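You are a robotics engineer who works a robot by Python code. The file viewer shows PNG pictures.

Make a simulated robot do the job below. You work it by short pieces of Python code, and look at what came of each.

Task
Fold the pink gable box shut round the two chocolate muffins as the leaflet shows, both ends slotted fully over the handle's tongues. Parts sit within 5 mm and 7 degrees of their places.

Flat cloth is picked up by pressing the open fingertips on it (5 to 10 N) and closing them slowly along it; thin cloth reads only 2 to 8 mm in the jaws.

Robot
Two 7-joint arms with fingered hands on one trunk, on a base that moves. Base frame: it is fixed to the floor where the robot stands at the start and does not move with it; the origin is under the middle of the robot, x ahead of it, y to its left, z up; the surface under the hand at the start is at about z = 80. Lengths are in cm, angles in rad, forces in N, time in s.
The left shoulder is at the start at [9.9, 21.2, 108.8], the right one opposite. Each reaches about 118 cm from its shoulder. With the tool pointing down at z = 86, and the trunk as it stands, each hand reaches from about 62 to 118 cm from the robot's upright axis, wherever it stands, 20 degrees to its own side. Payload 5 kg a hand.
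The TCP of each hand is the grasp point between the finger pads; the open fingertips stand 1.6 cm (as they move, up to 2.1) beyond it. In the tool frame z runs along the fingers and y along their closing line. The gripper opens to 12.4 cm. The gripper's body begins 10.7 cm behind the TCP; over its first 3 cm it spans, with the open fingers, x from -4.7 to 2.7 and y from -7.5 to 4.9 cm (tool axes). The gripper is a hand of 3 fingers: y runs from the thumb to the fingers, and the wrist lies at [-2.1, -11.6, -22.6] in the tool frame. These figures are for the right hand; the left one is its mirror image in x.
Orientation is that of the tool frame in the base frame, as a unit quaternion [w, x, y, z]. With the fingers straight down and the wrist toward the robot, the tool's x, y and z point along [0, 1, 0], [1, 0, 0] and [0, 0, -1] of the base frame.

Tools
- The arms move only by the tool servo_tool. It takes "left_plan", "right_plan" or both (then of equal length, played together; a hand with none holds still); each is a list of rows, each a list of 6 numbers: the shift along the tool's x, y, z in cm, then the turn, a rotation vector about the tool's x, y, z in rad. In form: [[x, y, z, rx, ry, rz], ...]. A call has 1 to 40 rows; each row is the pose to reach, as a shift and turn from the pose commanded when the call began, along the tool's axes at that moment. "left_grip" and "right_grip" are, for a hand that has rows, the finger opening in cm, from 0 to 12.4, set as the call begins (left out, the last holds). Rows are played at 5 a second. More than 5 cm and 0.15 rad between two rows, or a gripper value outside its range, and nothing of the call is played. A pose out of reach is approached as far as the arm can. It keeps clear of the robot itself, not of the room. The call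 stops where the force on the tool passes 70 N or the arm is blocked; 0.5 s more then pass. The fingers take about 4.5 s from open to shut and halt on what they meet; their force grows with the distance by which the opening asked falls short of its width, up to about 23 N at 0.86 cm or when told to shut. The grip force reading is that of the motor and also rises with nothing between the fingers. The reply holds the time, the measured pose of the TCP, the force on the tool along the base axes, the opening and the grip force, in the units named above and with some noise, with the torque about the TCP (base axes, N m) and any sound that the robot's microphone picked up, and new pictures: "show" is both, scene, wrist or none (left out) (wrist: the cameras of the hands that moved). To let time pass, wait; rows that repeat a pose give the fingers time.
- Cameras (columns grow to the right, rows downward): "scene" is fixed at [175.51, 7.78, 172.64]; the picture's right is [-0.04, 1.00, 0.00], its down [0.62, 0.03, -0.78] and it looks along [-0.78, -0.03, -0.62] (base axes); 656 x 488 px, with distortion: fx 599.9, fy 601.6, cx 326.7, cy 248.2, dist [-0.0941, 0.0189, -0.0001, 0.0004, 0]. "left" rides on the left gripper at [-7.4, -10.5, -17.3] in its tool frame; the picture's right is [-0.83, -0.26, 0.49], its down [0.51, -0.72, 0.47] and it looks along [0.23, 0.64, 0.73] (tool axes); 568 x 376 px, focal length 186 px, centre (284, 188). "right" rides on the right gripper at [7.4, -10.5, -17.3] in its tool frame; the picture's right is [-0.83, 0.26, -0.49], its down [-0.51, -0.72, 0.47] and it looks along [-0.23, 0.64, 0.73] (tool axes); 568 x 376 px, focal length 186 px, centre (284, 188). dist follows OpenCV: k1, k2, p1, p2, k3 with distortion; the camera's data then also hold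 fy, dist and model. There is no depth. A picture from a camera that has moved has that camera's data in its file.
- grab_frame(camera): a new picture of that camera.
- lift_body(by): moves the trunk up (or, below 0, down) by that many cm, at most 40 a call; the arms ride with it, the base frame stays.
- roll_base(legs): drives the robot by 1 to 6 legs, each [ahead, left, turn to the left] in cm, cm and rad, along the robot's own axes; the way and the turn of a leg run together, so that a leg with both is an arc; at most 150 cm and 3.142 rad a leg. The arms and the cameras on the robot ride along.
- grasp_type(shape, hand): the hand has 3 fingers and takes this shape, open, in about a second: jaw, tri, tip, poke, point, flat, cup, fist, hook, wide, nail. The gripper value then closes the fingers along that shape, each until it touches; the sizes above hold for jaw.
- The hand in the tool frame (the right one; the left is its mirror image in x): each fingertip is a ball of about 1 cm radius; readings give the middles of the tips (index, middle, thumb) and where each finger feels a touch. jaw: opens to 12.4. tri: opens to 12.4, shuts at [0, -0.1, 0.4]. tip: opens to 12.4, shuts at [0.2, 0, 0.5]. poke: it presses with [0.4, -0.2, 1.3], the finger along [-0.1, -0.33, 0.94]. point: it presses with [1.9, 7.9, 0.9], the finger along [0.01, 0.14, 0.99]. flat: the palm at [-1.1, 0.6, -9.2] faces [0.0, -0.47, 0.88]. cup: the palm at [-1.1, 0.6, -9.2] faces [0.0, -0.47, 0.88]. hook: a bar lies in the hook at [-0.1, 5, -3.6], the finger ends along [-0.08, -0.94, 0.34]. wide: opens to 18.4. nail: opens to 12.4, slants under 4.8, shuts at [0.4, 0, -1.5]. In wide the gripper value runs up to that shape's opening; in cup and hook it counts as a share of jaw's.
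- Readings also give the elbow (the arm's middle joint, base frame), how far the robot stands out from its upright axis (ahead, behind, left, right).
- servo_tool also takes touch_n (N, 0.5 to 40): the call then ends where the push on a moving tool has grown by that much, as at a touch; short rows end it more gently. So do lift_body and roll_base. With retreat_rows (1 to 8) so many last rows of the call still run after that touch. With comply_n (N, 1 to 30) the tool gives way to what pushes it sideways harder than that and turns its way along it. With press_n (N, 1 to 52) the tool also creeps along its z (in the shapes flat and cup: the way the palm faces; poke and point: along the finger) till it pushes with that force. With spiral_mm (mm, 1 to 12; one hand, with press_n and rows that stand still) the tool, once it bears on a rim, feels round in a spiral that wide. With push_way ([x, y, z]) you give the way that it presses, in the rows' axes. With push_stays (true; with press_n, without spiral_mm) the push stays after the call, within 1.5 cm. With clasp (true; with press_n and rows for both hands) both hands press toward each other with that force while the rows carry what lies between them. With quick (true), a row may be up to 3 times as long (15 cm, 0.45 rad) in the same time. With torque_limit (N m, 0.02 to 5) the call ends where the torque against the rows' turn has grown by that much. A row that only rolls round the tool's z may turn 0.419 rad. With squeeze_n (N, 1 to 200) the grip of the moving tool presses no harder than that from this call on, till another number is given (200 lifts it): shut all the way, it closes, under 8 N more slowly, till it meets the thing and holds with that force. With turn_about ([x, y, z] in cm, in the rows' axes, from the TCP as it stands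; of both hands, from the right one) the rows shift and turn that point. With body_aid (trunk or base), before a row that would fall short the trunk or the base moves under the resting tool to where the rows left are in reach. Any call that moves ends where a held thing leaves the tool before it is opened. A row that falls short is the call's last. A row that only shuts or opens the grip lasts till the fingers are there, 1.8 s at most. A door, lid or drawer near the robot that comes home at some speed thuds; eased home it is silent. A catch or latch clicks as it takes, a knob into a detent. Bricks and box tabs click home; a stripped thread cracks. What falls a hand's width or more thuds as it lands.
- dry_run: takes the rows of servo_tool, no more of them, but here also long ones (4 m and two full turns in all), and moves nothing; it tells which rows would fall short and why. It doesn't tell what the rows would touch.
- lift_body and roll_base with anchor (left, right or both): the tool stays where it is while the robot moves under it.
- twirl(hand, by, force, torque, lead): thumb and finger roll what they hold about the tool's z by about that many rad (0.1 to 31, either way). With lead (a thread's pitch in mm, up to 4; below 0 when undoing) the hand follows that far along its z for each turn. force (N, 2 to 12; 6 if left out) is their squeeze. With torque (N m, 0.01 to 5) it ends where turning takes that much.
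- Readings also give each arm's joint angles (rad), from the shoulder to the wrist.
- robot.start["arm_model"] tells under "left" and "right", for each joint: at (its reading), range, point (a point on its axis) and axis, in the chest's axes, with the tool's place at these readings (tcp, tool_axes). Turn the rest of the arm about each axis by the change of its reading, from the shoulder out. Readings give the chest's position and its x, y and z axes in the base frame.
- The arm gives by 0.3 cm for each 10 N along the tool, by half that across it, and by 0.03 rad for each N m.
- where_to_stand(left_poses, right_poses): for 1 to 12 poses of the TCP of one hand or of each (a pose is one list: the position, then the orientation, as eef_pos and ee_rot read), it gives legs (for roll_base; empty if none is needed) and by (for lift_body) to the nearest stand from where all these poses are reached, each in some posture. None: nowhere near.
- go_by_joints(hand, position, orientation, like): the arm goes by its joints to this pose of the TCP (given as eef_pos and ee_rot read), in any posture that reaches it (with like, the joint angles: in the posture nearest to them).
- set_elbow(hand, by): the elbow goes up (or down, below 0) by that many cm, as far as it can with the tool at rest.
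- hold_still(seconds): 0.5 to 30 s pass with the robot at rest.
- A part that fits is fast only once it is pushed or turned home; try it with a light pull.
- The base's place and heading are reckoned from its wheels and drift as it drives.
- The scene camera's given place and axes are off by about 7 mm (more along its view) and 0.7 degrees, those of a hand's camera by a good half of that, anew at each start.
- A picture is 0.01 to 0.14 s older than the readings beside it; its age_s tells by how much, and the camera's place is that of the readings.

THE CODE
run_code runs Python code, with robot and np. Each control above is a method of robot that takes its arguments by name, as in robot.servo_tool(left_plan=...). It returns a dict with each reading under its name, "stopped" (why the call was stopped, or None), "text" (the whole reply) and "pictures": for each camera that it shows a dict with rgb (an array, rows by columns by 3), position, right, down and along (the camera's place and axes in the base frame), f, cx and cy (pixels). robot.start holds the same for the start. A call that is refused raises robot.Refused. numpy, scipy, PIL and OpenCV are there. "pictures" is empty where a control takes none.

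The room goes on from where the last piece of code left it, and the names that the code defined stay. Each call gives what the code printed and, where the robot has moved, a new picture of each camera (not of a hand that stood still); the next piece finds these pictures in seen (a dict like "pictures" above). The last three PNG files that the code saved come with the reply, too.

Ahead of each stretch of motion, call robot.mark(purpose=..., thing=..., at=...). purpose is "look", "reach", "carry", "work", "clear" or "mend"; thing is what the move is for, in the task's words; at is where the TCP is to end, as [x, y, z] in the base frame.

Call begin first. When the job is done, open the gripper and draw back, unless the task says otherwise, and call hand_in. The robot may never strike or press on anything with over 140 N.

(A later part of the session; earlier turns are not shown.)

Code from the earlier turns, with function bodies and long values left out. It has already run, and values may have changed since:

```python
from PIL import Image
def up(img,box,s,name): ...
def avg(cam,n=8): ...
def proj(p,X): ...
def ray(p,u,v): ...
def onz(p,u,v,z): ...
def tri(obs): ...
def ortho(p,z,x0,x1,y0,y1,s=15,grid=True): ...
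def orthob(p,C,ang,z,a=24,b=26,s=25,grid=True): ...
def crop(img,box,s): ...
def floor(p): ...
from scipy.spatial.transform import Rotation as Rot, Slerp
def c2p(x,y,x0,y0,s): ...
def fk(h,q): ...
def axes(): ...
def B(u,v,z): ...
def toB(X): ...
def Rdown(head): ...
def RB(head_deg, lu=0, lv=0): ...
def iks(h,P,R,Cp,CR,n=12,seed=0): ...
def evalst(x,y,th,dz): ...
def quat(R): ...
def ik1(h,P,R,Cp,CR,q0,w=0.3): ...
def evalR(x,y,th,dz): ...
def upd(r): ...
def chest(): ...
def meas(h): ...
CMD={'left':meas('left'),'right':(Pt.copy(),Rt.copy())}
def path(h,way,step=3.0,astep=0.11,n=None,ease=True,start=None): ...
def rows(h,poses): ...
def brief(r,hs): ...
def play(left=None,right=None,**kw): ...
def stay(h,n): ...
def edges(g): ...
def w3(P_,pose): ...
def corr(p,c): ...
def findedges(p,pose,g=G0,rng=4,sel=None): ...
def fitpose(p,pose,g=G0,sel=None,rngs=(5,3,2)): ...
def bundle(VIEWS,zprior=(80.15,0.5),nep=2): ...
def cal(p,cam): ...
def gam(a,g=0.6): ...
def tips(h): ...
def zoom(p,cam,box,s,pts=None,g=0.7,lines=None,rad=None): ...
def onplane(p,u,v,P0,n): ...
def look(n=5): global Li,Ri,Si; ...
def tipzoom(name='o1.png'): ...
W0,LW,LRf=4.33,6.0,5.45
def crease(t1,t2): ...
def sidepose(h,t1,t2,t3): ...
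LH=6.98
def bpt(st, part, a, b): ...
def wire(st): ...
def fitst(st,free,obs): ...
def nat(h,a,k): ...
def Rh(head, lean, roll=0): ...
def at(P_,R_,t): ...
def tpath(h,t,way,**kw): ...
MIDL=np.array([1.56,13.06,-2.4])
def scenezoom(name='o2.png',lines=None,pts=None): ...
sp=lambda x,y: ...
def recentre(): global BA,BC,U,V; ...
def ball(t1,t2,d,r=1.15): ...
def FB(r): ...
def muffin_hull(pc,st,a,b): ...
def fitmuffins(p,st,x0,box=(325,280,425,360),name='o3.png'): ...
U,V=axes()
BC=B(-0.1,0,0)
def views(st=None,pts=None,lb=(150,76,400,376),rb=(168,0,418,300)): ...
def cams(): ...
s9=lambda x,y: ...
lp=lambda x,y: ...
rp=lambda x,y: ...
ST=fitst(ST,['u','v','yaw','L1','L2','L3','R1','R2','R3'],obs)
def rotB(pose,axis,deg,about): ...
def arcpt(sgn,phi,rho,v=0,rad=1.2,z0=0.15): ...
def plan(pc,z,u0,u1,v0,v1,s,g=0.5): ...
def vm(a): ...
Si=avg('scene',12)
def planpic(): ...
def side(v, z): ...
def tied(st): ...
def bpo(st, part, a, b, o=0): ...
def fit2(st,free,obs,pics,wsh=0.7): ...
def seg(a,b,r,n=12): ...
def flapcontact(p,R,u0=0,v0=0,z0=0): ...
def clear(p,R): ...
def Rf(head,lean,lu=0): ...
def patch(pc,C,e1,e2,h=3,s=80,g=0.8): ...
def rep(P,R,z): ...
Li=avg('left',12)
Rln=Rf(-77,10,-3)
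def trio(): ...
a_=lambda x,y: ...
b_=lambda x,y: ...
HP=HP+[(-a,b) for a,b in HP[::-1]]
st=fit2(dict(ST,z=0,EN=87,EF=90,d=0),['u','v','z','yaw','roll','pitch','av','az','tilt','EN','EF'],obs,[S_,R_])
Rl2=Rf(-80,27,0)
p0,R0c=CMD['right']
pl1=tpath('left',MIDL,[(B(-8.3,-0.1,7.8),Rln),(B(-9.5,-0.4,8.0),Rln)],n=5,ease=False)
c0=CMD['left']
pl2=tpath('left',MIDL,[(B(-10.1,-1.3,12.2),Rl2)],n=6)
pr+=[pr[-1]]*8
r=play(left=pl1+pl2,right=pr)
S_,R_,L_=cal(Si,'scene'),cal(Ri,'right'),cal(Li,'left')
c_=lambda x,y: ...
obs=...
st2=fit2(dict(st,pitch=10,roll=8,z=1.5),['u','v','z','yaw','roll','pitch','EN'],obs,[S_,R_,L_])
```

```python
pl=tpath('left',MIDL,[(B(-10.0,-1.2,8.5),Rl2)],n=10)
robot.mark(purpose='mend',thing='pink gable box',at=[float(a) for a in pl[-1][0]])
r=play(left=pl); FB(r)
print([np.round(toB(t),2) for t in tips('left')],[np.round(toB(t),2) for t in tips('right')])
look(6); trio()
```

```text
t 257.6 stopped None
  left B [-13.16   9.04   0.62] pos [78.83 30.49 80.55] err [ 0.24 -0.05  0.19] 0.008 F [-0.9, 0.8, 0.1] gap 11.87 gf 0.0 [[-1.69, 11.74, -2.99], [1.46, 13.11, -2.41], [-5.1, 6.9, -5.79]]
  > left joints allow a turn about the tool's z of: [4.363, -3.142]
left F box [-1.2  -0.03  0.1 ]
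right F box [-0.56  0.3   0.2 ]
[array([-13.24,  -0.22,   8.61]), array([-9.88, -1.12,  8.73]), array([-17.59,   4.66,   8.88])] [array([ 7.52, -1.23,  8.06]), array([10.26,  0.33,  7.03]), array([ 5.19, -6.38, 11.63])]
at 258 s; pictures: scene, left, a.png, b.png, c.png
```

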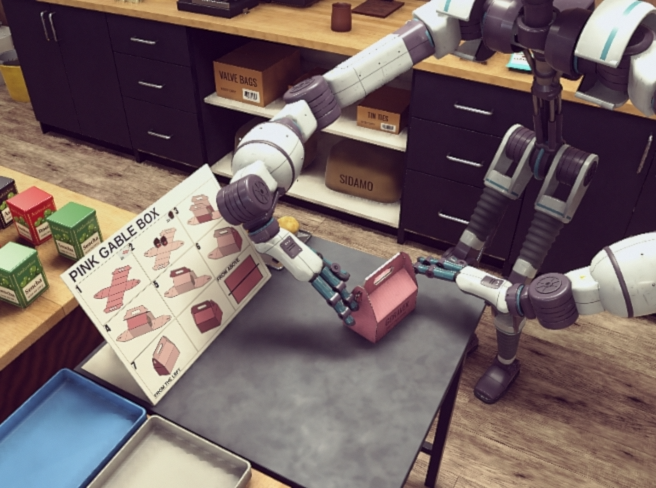

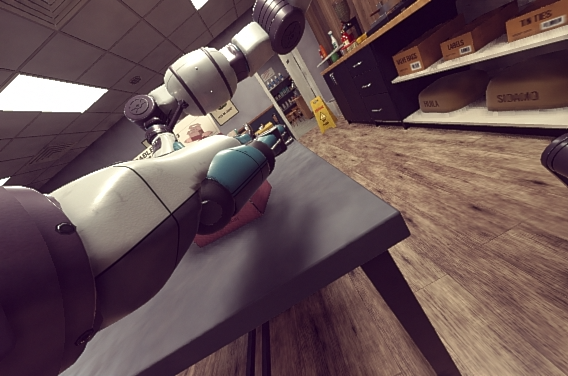

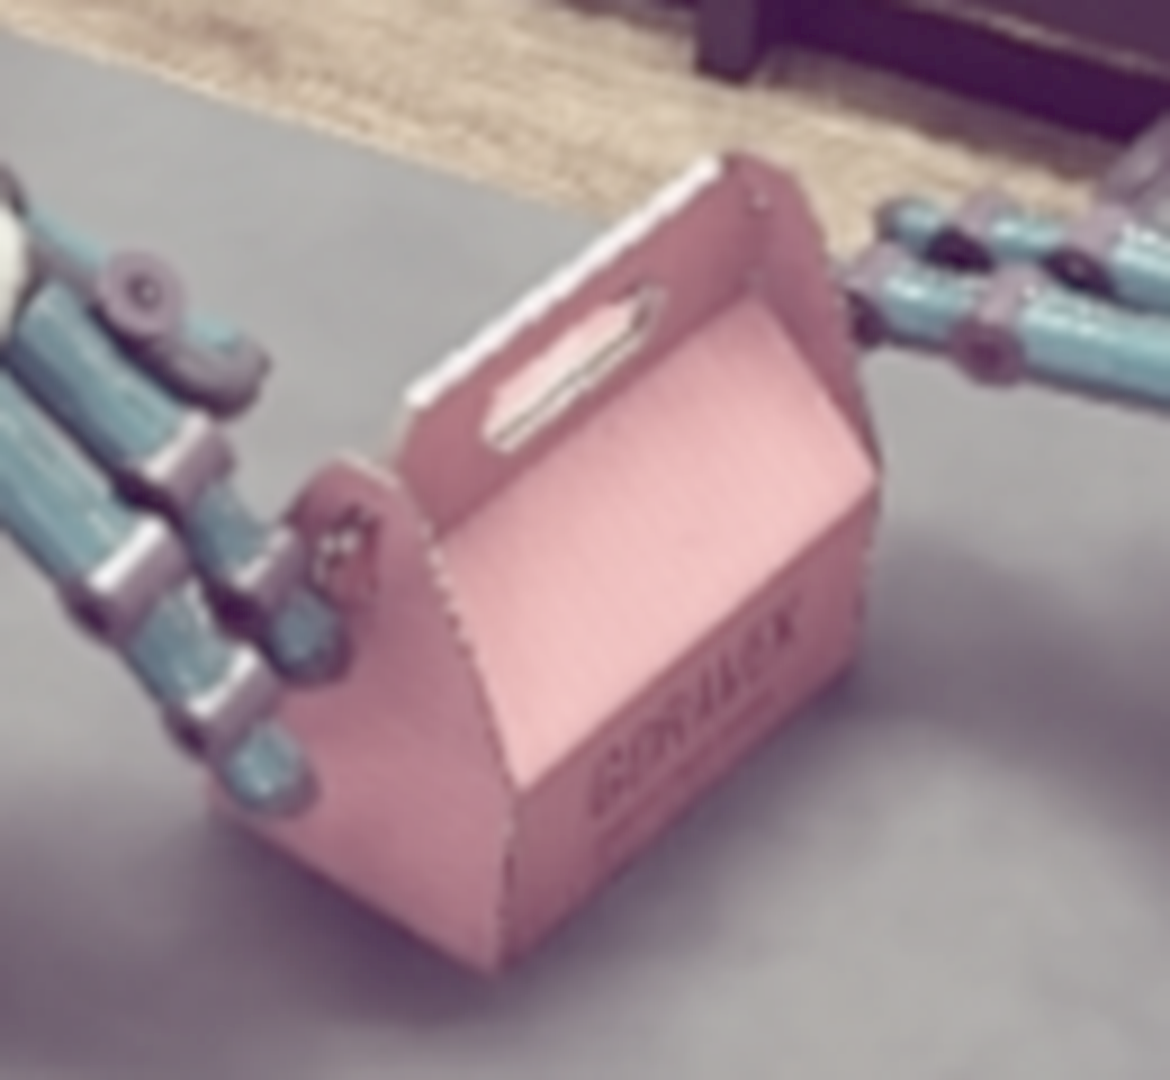

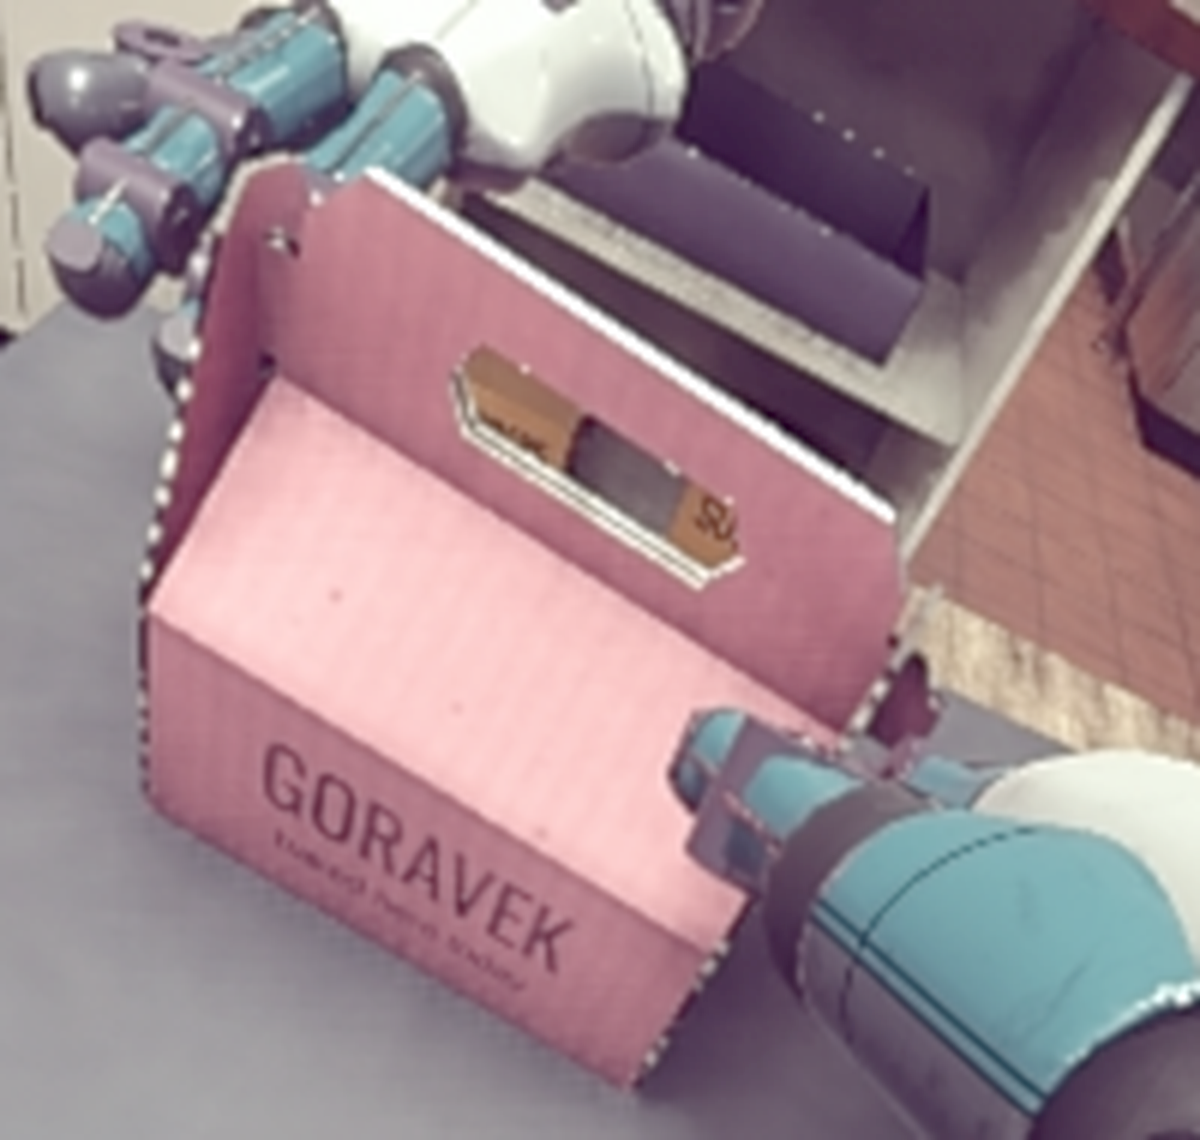

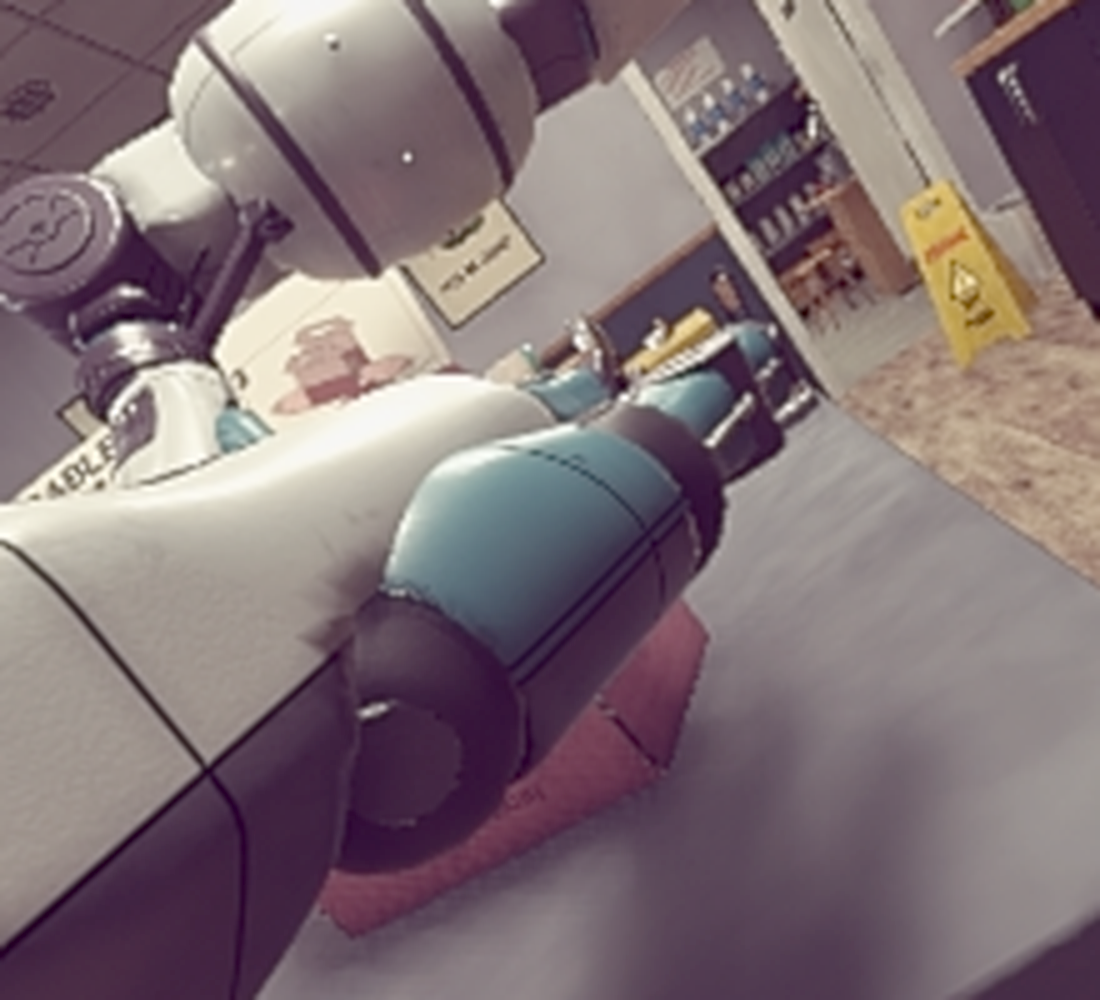

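```python
S_,R_,L_=cal(Si,'scene'),cal(Ri,'right'),cal(Li,'left')
obs=[(0,('L1',LH,0,.1),a_(500,975)),(0,('L1',LH,LW,.1),a_(522,790)),(0,('L1',-LH,LW,.1),a_(873,468)),(0,('L1',-LH,0,.1),a_(855,655)),(0,('L3',5.6,4.45,-.1),a_(410,398)),(0,('L3',-5.6,4.45,-.1),a_(718,160)),(0,('EN',-.75,13.08),a_(742,150)),(0,('EF',-.75,13.08),a_(345,457)),(0,('EF',.75,13.08),a_(395,480)),
(1,('R1',LH,0,.1),b_(628,1088)),(1,('R1',-LH,0,.1),b_(150,806)),(1,('R1',LH,LW,.1),b_(706,953)),(1,('R1',-LH,LW,.1),b_(151,607)),(1,('R2',-LH,LRf,.1),b_(277,375)),(1,('R3',-5.6,4.45),b_(368,172)),(1,('R3',5.6,4.45),b_(893,518)),(1,('EN',.75,13.08,-.1),b_(298,166)),(1,('EN',-.75,13.08,-.1),b_(254,176)),
(2,('L1',LH,0,.1),c_(350,935)),(2,('L1',-LH,0,.1),c_(662,772)),(2,('EN',-4.43,0,.1),c_(708,636))]
st3=fit2(dict(st2,pitch=0,roll=0,z=0),['u','v','z','yaw','pitch','EN','EF'],obs,[S_,R_,L_])
ST.update(st3); ST.update(z=0,pitch=0); recentre()
print([np.round(toB(t),2) for t in tips('left')],[np.round(toB(t),2) for t in tips('right')], toB(CMD['left'][0]+CMD['left'][1]@MIDL))
```

```text
{'u': (-0.84, 0.06), 'v': (-1.08, 0.06), 'z': (0.05, 0.04), 'yaw': (3.78, 0.17), 'pitch': (-0.06, 0.12), 'EN': (88.09, 0.17), 'EF': (89.5, 0.37)} shift [-0.1  0.2 -0.1 -0.2 -0.5  0. ] res [ 0.4 -0.3 -0.7 -0.4 -0.   0.6 -0.4  0.2  0.9  0.3  0.1  0.3 -0.3 -0.9
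 -0.1 -0.3  0.3  0.5 -1.   0.1  0.1  0.7  0.9 -0.5 -0.   0.3  0.1  0.1
  0.  -0.1 -0.5 -0.1  0.4 -0.7  0.   0.2  0.9  0.1 -0.6  0.5 -0.1 -0.5]
box [80.95 14.69 79.93] -0.684
[array([-12.31,   1.67,   8.61]), array([-9.02,  0.56,  8.73]), array([-16.34,   6.83,   8.88])] [array([ 8.33, -0.7 ,  8.06]), array([11.17,  0.67,  7.03]), array([ 5.67, -5.68, 11.63])] [-9.14533185  0.48448766  8.5       ]
at 258 s; pictures: none, as the robot has not moved
```

```python
R=CMD['left'][1]
pl=tpath('left',MIDL,[(B(-10.3,0.3,9.2),R),(B(-10.3,0,11.8),R),(B(-8.95,-0.38,12.5),R),(B(-8.55,-0.38,11.9),R)],n=10)
p0,R0c=CMD['right']; pr=stay('right',6)+path('right',[(p0-0.25*U,R0c)],n=4)
robot.mark(purpose='reach',thing="handle's near tongues and the near end flap",at=[float(a) for a in pl[-1][0]])
r=play(left=pl,right=pr); FB(r)
print([np.round(toB(t),2) for t in tips('left')],[np.round(toB(t),2) for t in tips('right')])
look(6); trio()
```

```text
t 260.1 stopped None
  left B [-10.95   9.98   4.02] pos [78.76 29.34 83.95] err [ 0.25 -0.15  0.19] 0.011 F [-1.1, 0.0, 2.6] gap 11.87 gf 0.0 [[-1.69, 11.74, -2.99], [1.39, 13.11, -2.42], [-5.1, 6.9, -5.79]]
  right B [ 10.29 -12.59   5.51] pos [80.97 -1.57 85.44] err [-0.16  0.16 -0.15] 0.034 F [0.1, -1.2, -0.3] gap 11.89 gf 0.0 [[1.59, 11.9, -2.96], [-1.45, 13.09, -2.37], [5.04, 6.96, -5.85]]
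  > left_touch: [-, [1.91, 12.46, -1.97], -]
  > right_touch: [[2.4, 11.89, -2.84], -, -]
  > left joints allow a turn about the tool's z of: [6.283, -2.967]
  > right joints allow a turn about the tool's z of: [4.014, -1.222]
left F box [-0.85 -0.69  2.6 ]
right F box [ 0.84 -0.87 -0.3 ]
[array([-11.74,   0.77,  12.03]), array([-8.52, -0.37, 12.18]), array([-15.73,   5.95,  12.27])] [array([ 8.14, -0.67,  7.98]), array([10.98,  0.69,  6.95]), array([ 5.46, -5.64, 11.54])]
at 260 s; pictures: scene, left, a.png, b.png, c.png
```

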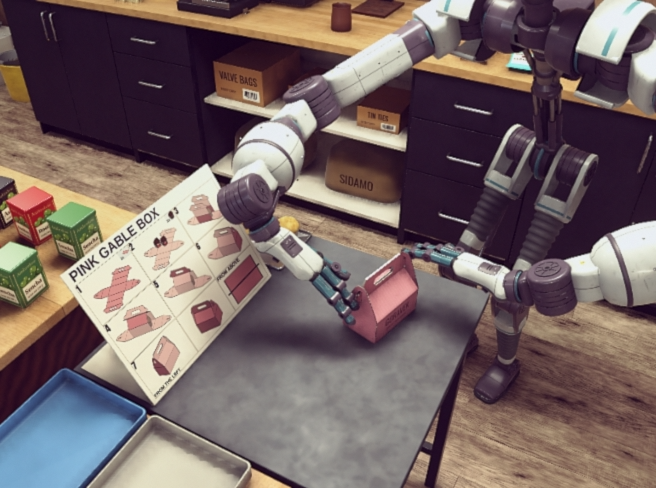

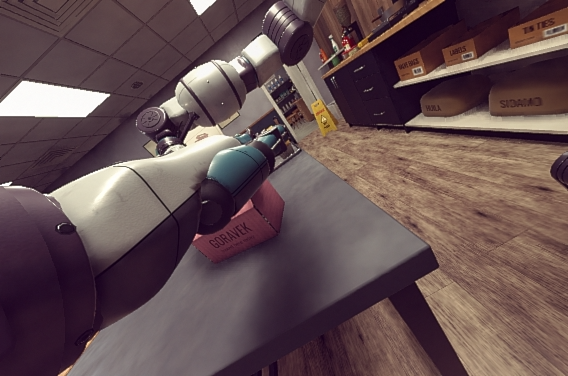

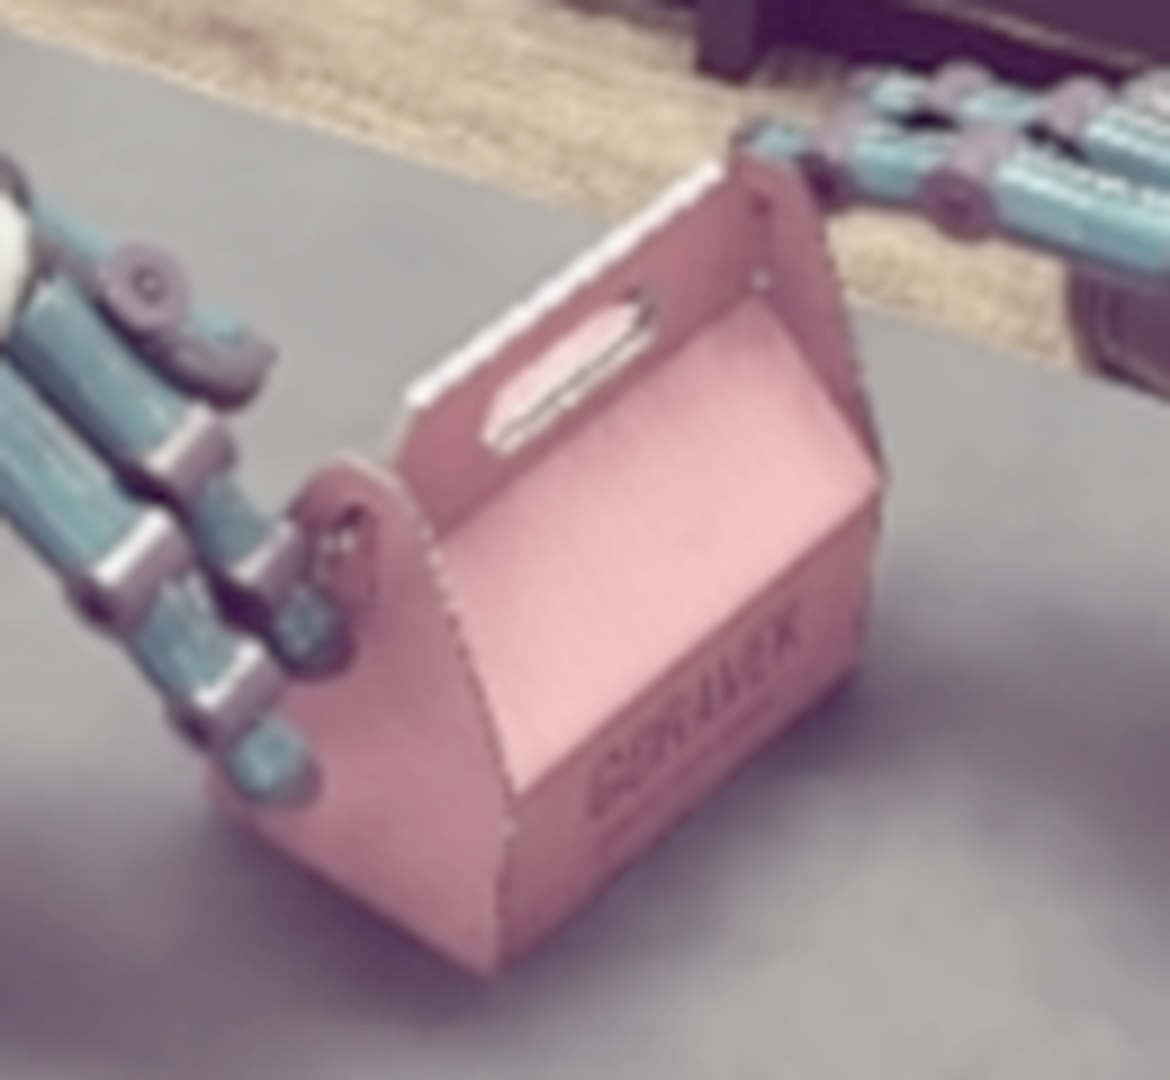

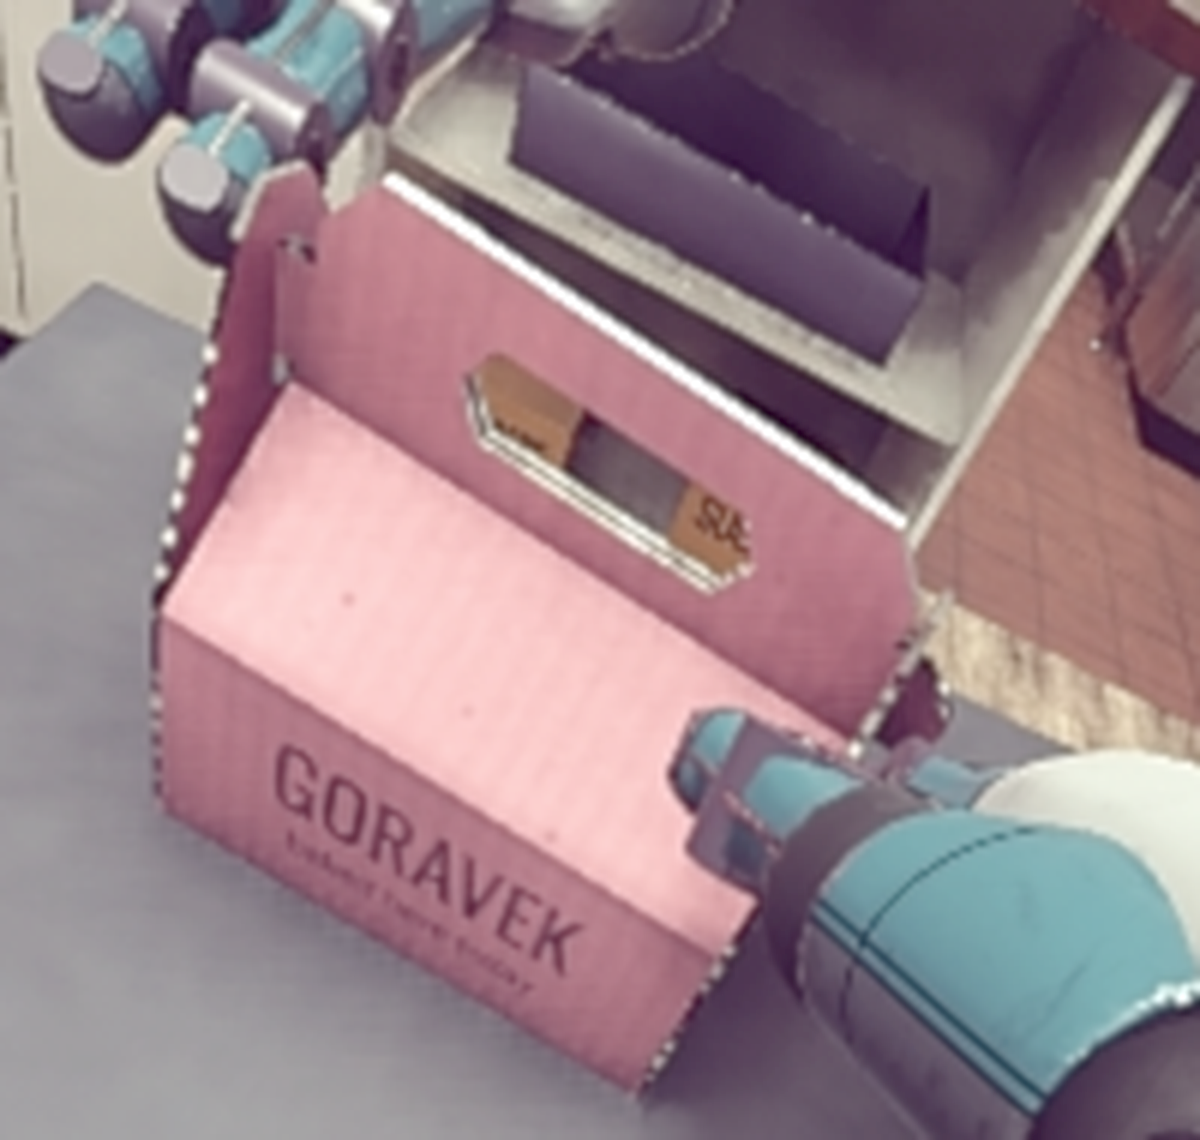

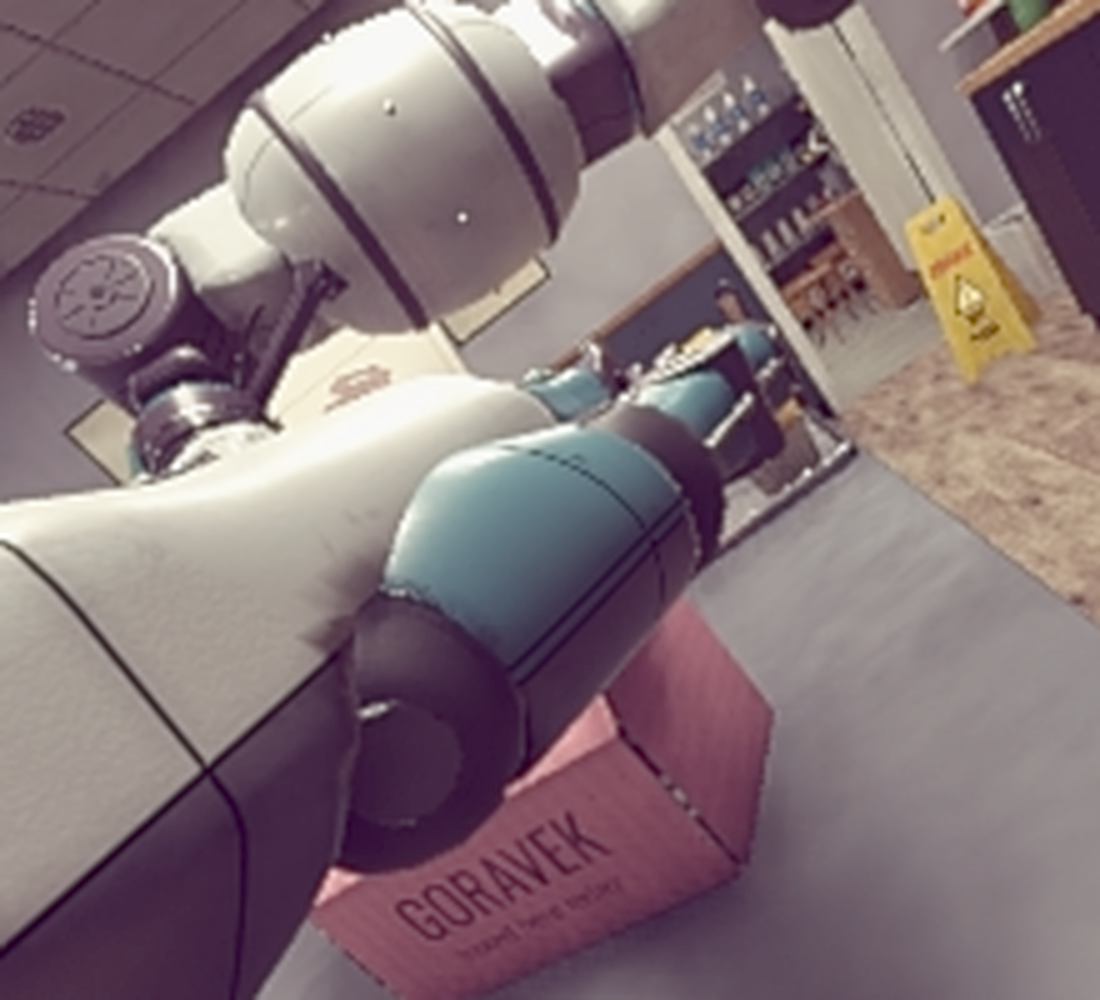

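```python
R=CMD['left'][1]
pl=tpath('left',MIDL,[(B(-8.25,-0.38,11.55),R),(B(-7.6,-0.38,11.45),R)],n=8,ease=False)
p0,R0c=CMD['right']; pr=path('right',[(p0-0.35*U,R0c)],n=8,ease=False)
robot.mark(purpose='work',thing='near end flap over the tongues',at=[float(a) for a in pl[-1][0]])
r=play(left=pl,right=pr); FB(r)
print([np.round(toB(t),2) for t in tips('left')],[np.round(toB(t),2) for t in tips('right')])
look(6); trio()
```

```text
t 262.2 stopped None
  left B [-10.25   9.98   3.8 ] pos [79.3  28.9  83.73] err [0.06 0.01 0.42] 0.034 F [-5.3, 3.0, 3.7] gap 11.87 gf 0.2 [[-1.69, 11.74, -2.99], [1.34, 13.27, -2.44], [-5.1, 6.9, -5.79]]
  right B [  9.96 -12.6    5.57] pos [80.71 -1.37 85.5 ] err [-0.14  0.14 -0.09] 0.02 F [3.7, -1.9, 0.3] gap 11.89 gf 0.1 [[1.49, 11.82, -2.98], [-1.45, 13.09, -2.37], [5.04, 6.96, -5.85]]
  > left_touch: [-, [1.71, 12.54, -2.37], -]
  > right_touch: [[2.27, 11.91, -2.96], -, -]
  > left joints allow a turn about the tool's z of: [6.283, -3.142]
  > right joints allow a turn about the tool's z of: [4.014, -1.745]
left F box [-6.   -1.02  3.7 ]
right F box [4.07 0.86 0.3 ]
[array([-11.33,   0.87,  11.9 ]), array([-8.17, -0.46, 12.2 ]), array([-15.22,   6.14,  12.03])] [array([ 8.08, -0.72,  8.05]), array([10.83,  0.68,  7.  ]), array([ 5.24, -5.59, 11.62])]
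at 262 s; pictures: scene, left, a.png, b.png, c.png
```

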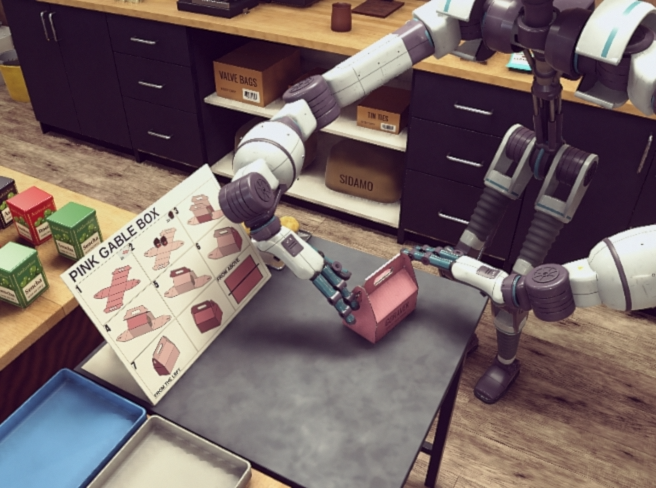

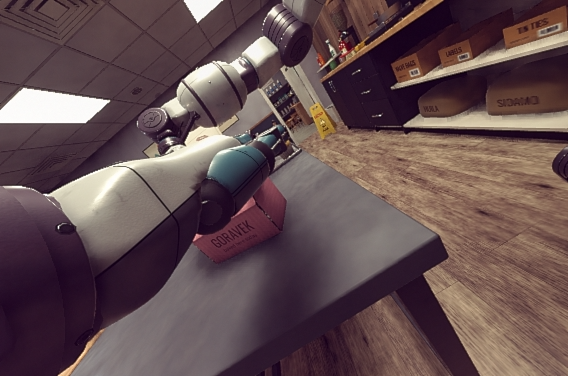

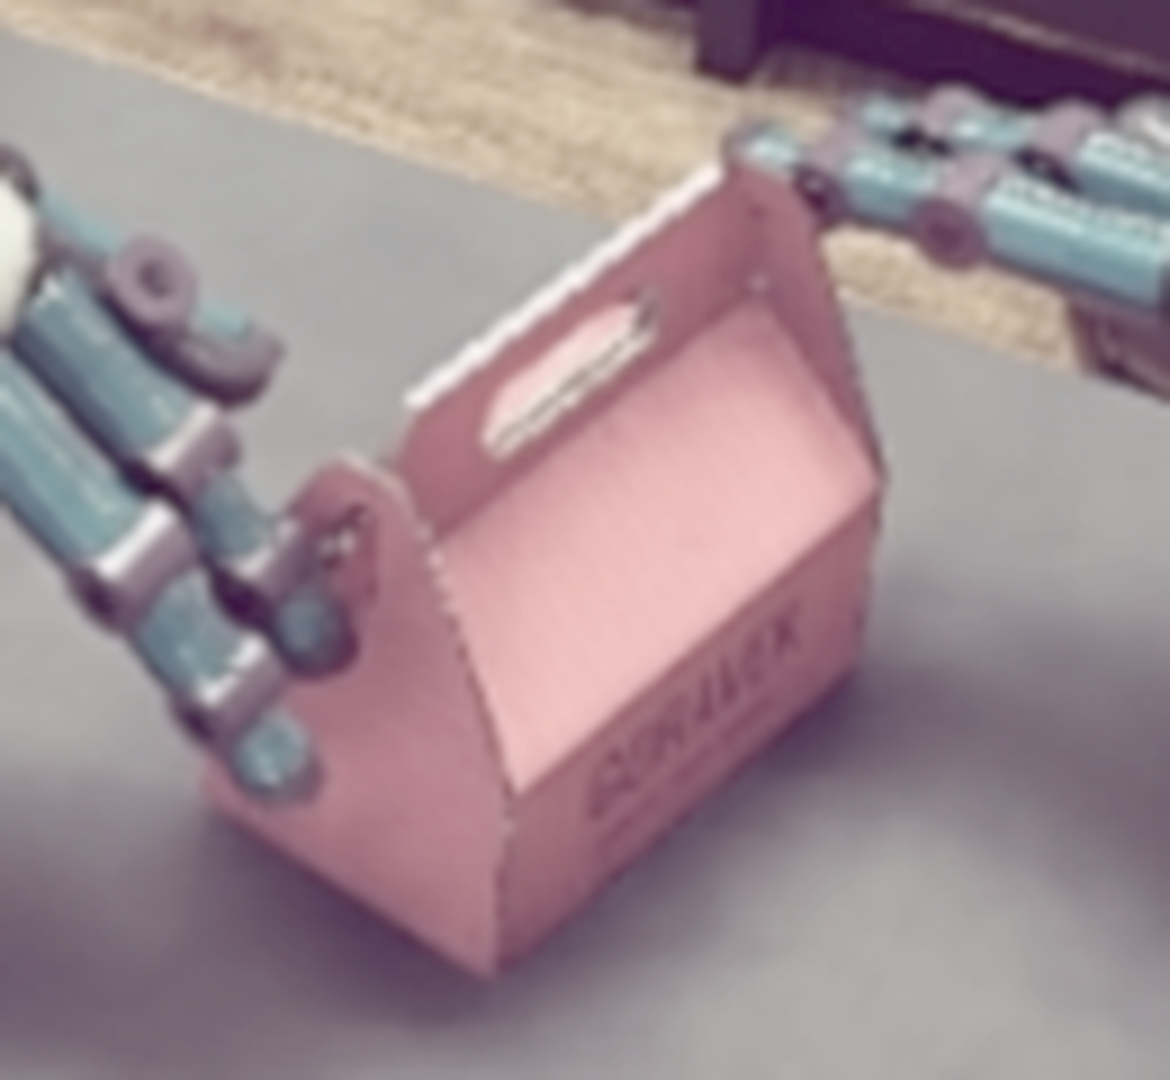

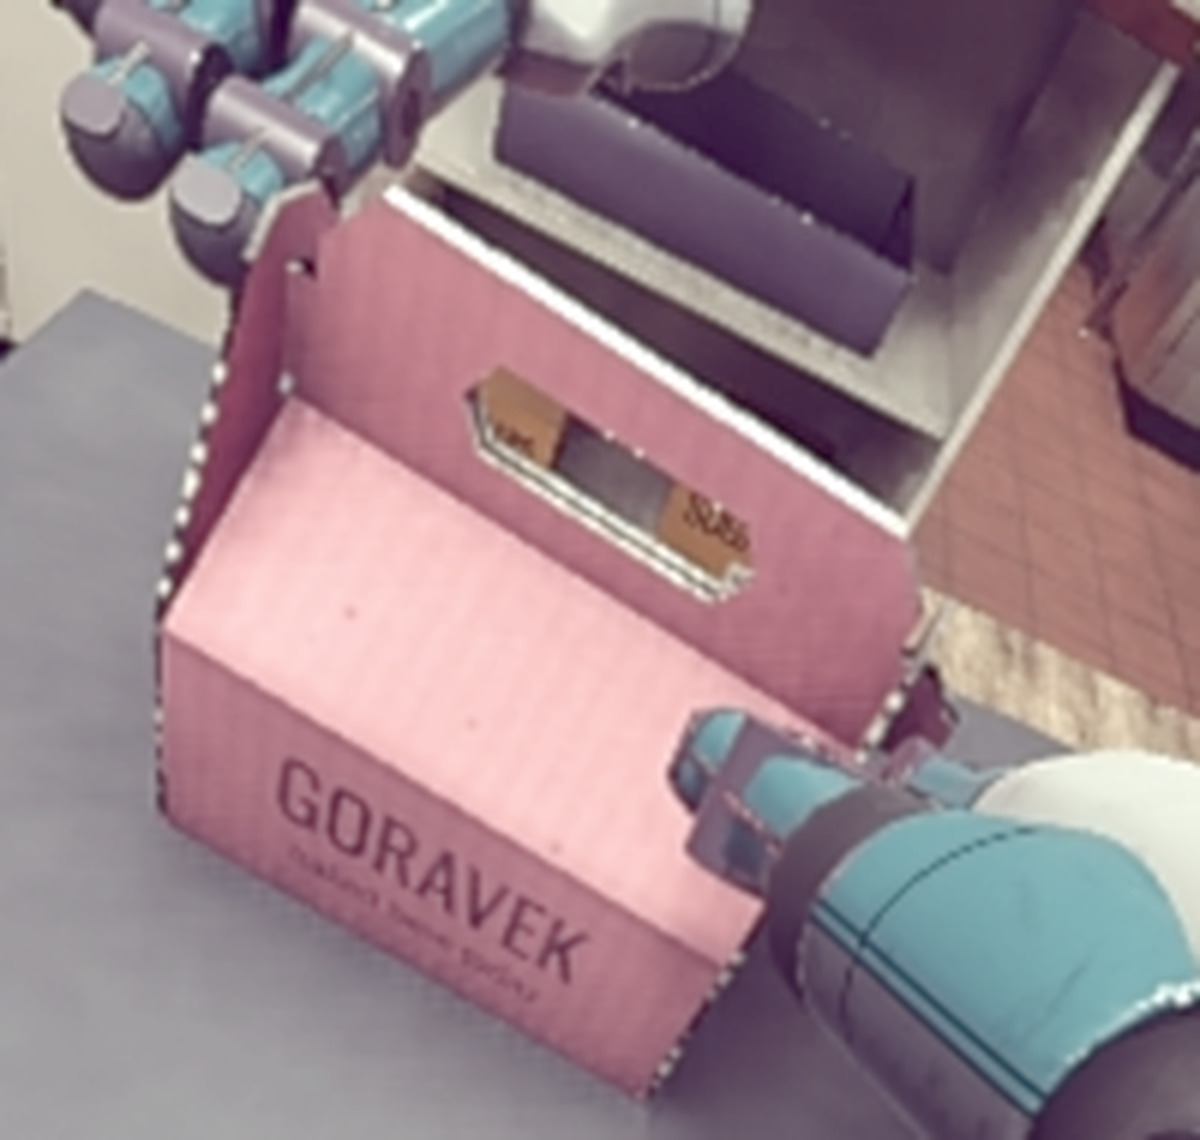

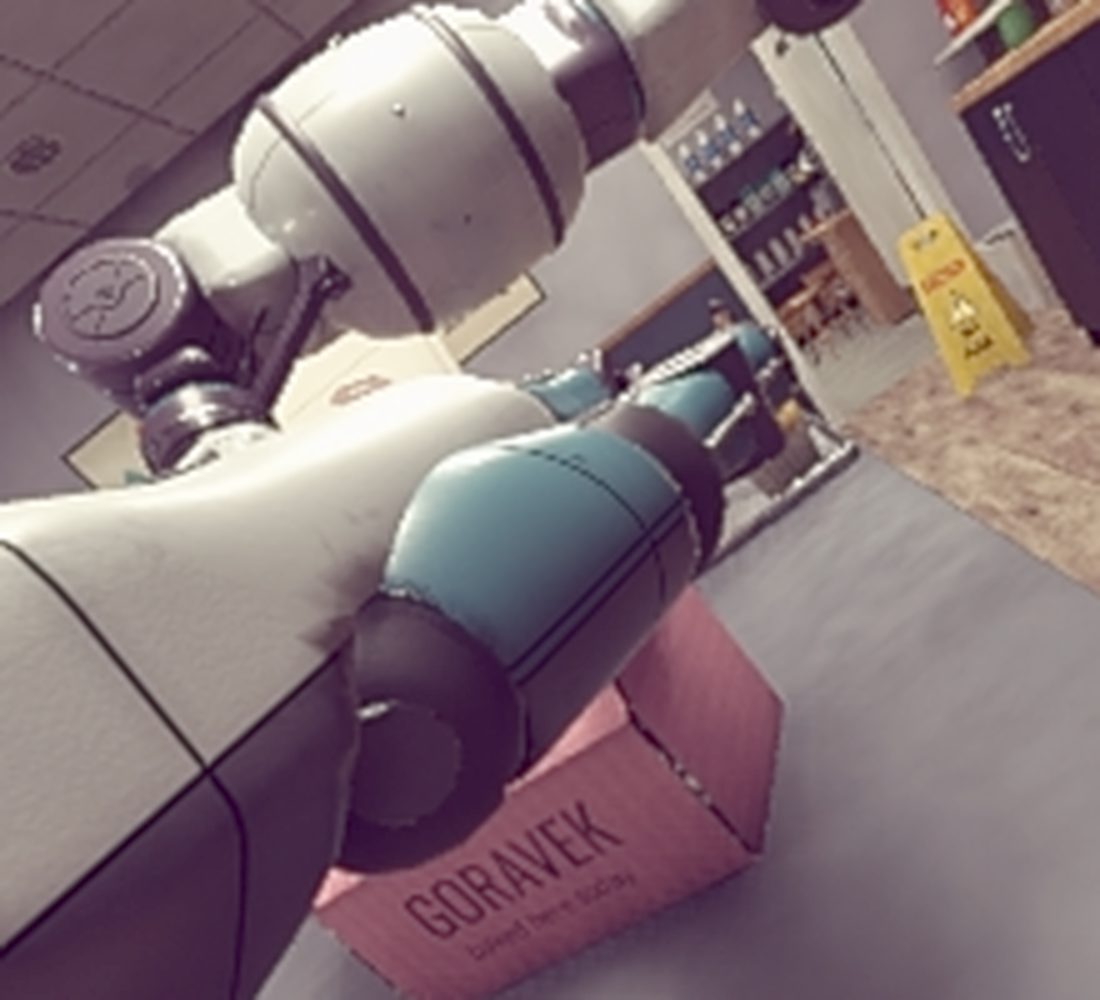

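```python
R=CMD['left'][1]
ax=-(R@np.array([0,0.707,0.707])); print(toB(BC+ax))
R2_=Rot.from_rotvec(ax*np.radians(22)).as_matrix()@R
pl=tpath('left',MIDL,[(B(-6.95,-0.38,11.4),R2_)],n=8,ease=False)
print(robot.dry_run(left_plan=rows('left',pl))['text'])
p0,R0c=CMD['right']; pr=path('right',[(p0-0.2*U,R0c)],n=8,ease=False)
robot.mark(purpose='work',thing='near end flap over the tongues',at=[float(a) for a in pl[-1][0]])
r=play(left=pl,right=pr); FB(r)
print([np.round(toB(t),2) for t in tips('left')],[np.round(toB(t),2) for t in tips('right')])
look(6); trio()
```

```text
[-0.10302259  0.94531565  0.30897033]
every row is in reach
left fingertips at the last pose, as now bent (base frame): [[73.5, 21.3, 92.6], [75.3, 18.7, 91.7], [73.1, 27.7, 94.2]]
t 264.3 stopped None
  left B [-13.52   9.12   5.26] pos [76.22 30.3  85.19] err [0.05 0.01 0.61] 0.058 F [-7.2, 5.2, 9.9] gap 11.87 gf 0.1 [[-1.69, 11.74, -2.99], [1.38, 13.04, -2.17], [-5.1, 6.9, -5.79]]
  right B [  9.88 -12.74   5.77] pos [80.56 -1.43 85.7 ] err [-0.14 -0.05  0.11] 0.01 F [6.3, -5.0, -0.2] gap 0.0 gf 0.0 [[1.49, 11.81, -2.93], [-1.45, 13.09, -2.37], [5.04, 6.96, -5.85]]
  > left_touch: [-, [1.9, 12.33, -2.24], -]
  > right_touch: [[2.26, 11.88, -2.85], -, -]
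  > left joints allow a turn about the tool's z of: [5.585, -0.698]
  > right joints allow a turn about the tool's z of: [4.014, -1.745]
left F box [-8.87 -0.52  9.9 ]
right F box [ 8.04  0.1  -0.2 ]
[array([-10.84,   0.45,  13.46]), array([-7.73, -0.51, 12.37]), array([-15.  ,   5.33,  14.78])] [array([ 8.16, -0.85,  8.2 ]), array([10.94,  0.52,  7.2 ]), array([ 5.25, -5.66, 11.81])]
at 264 s; pictures: scene, left, a.png, b.png, c.png
```

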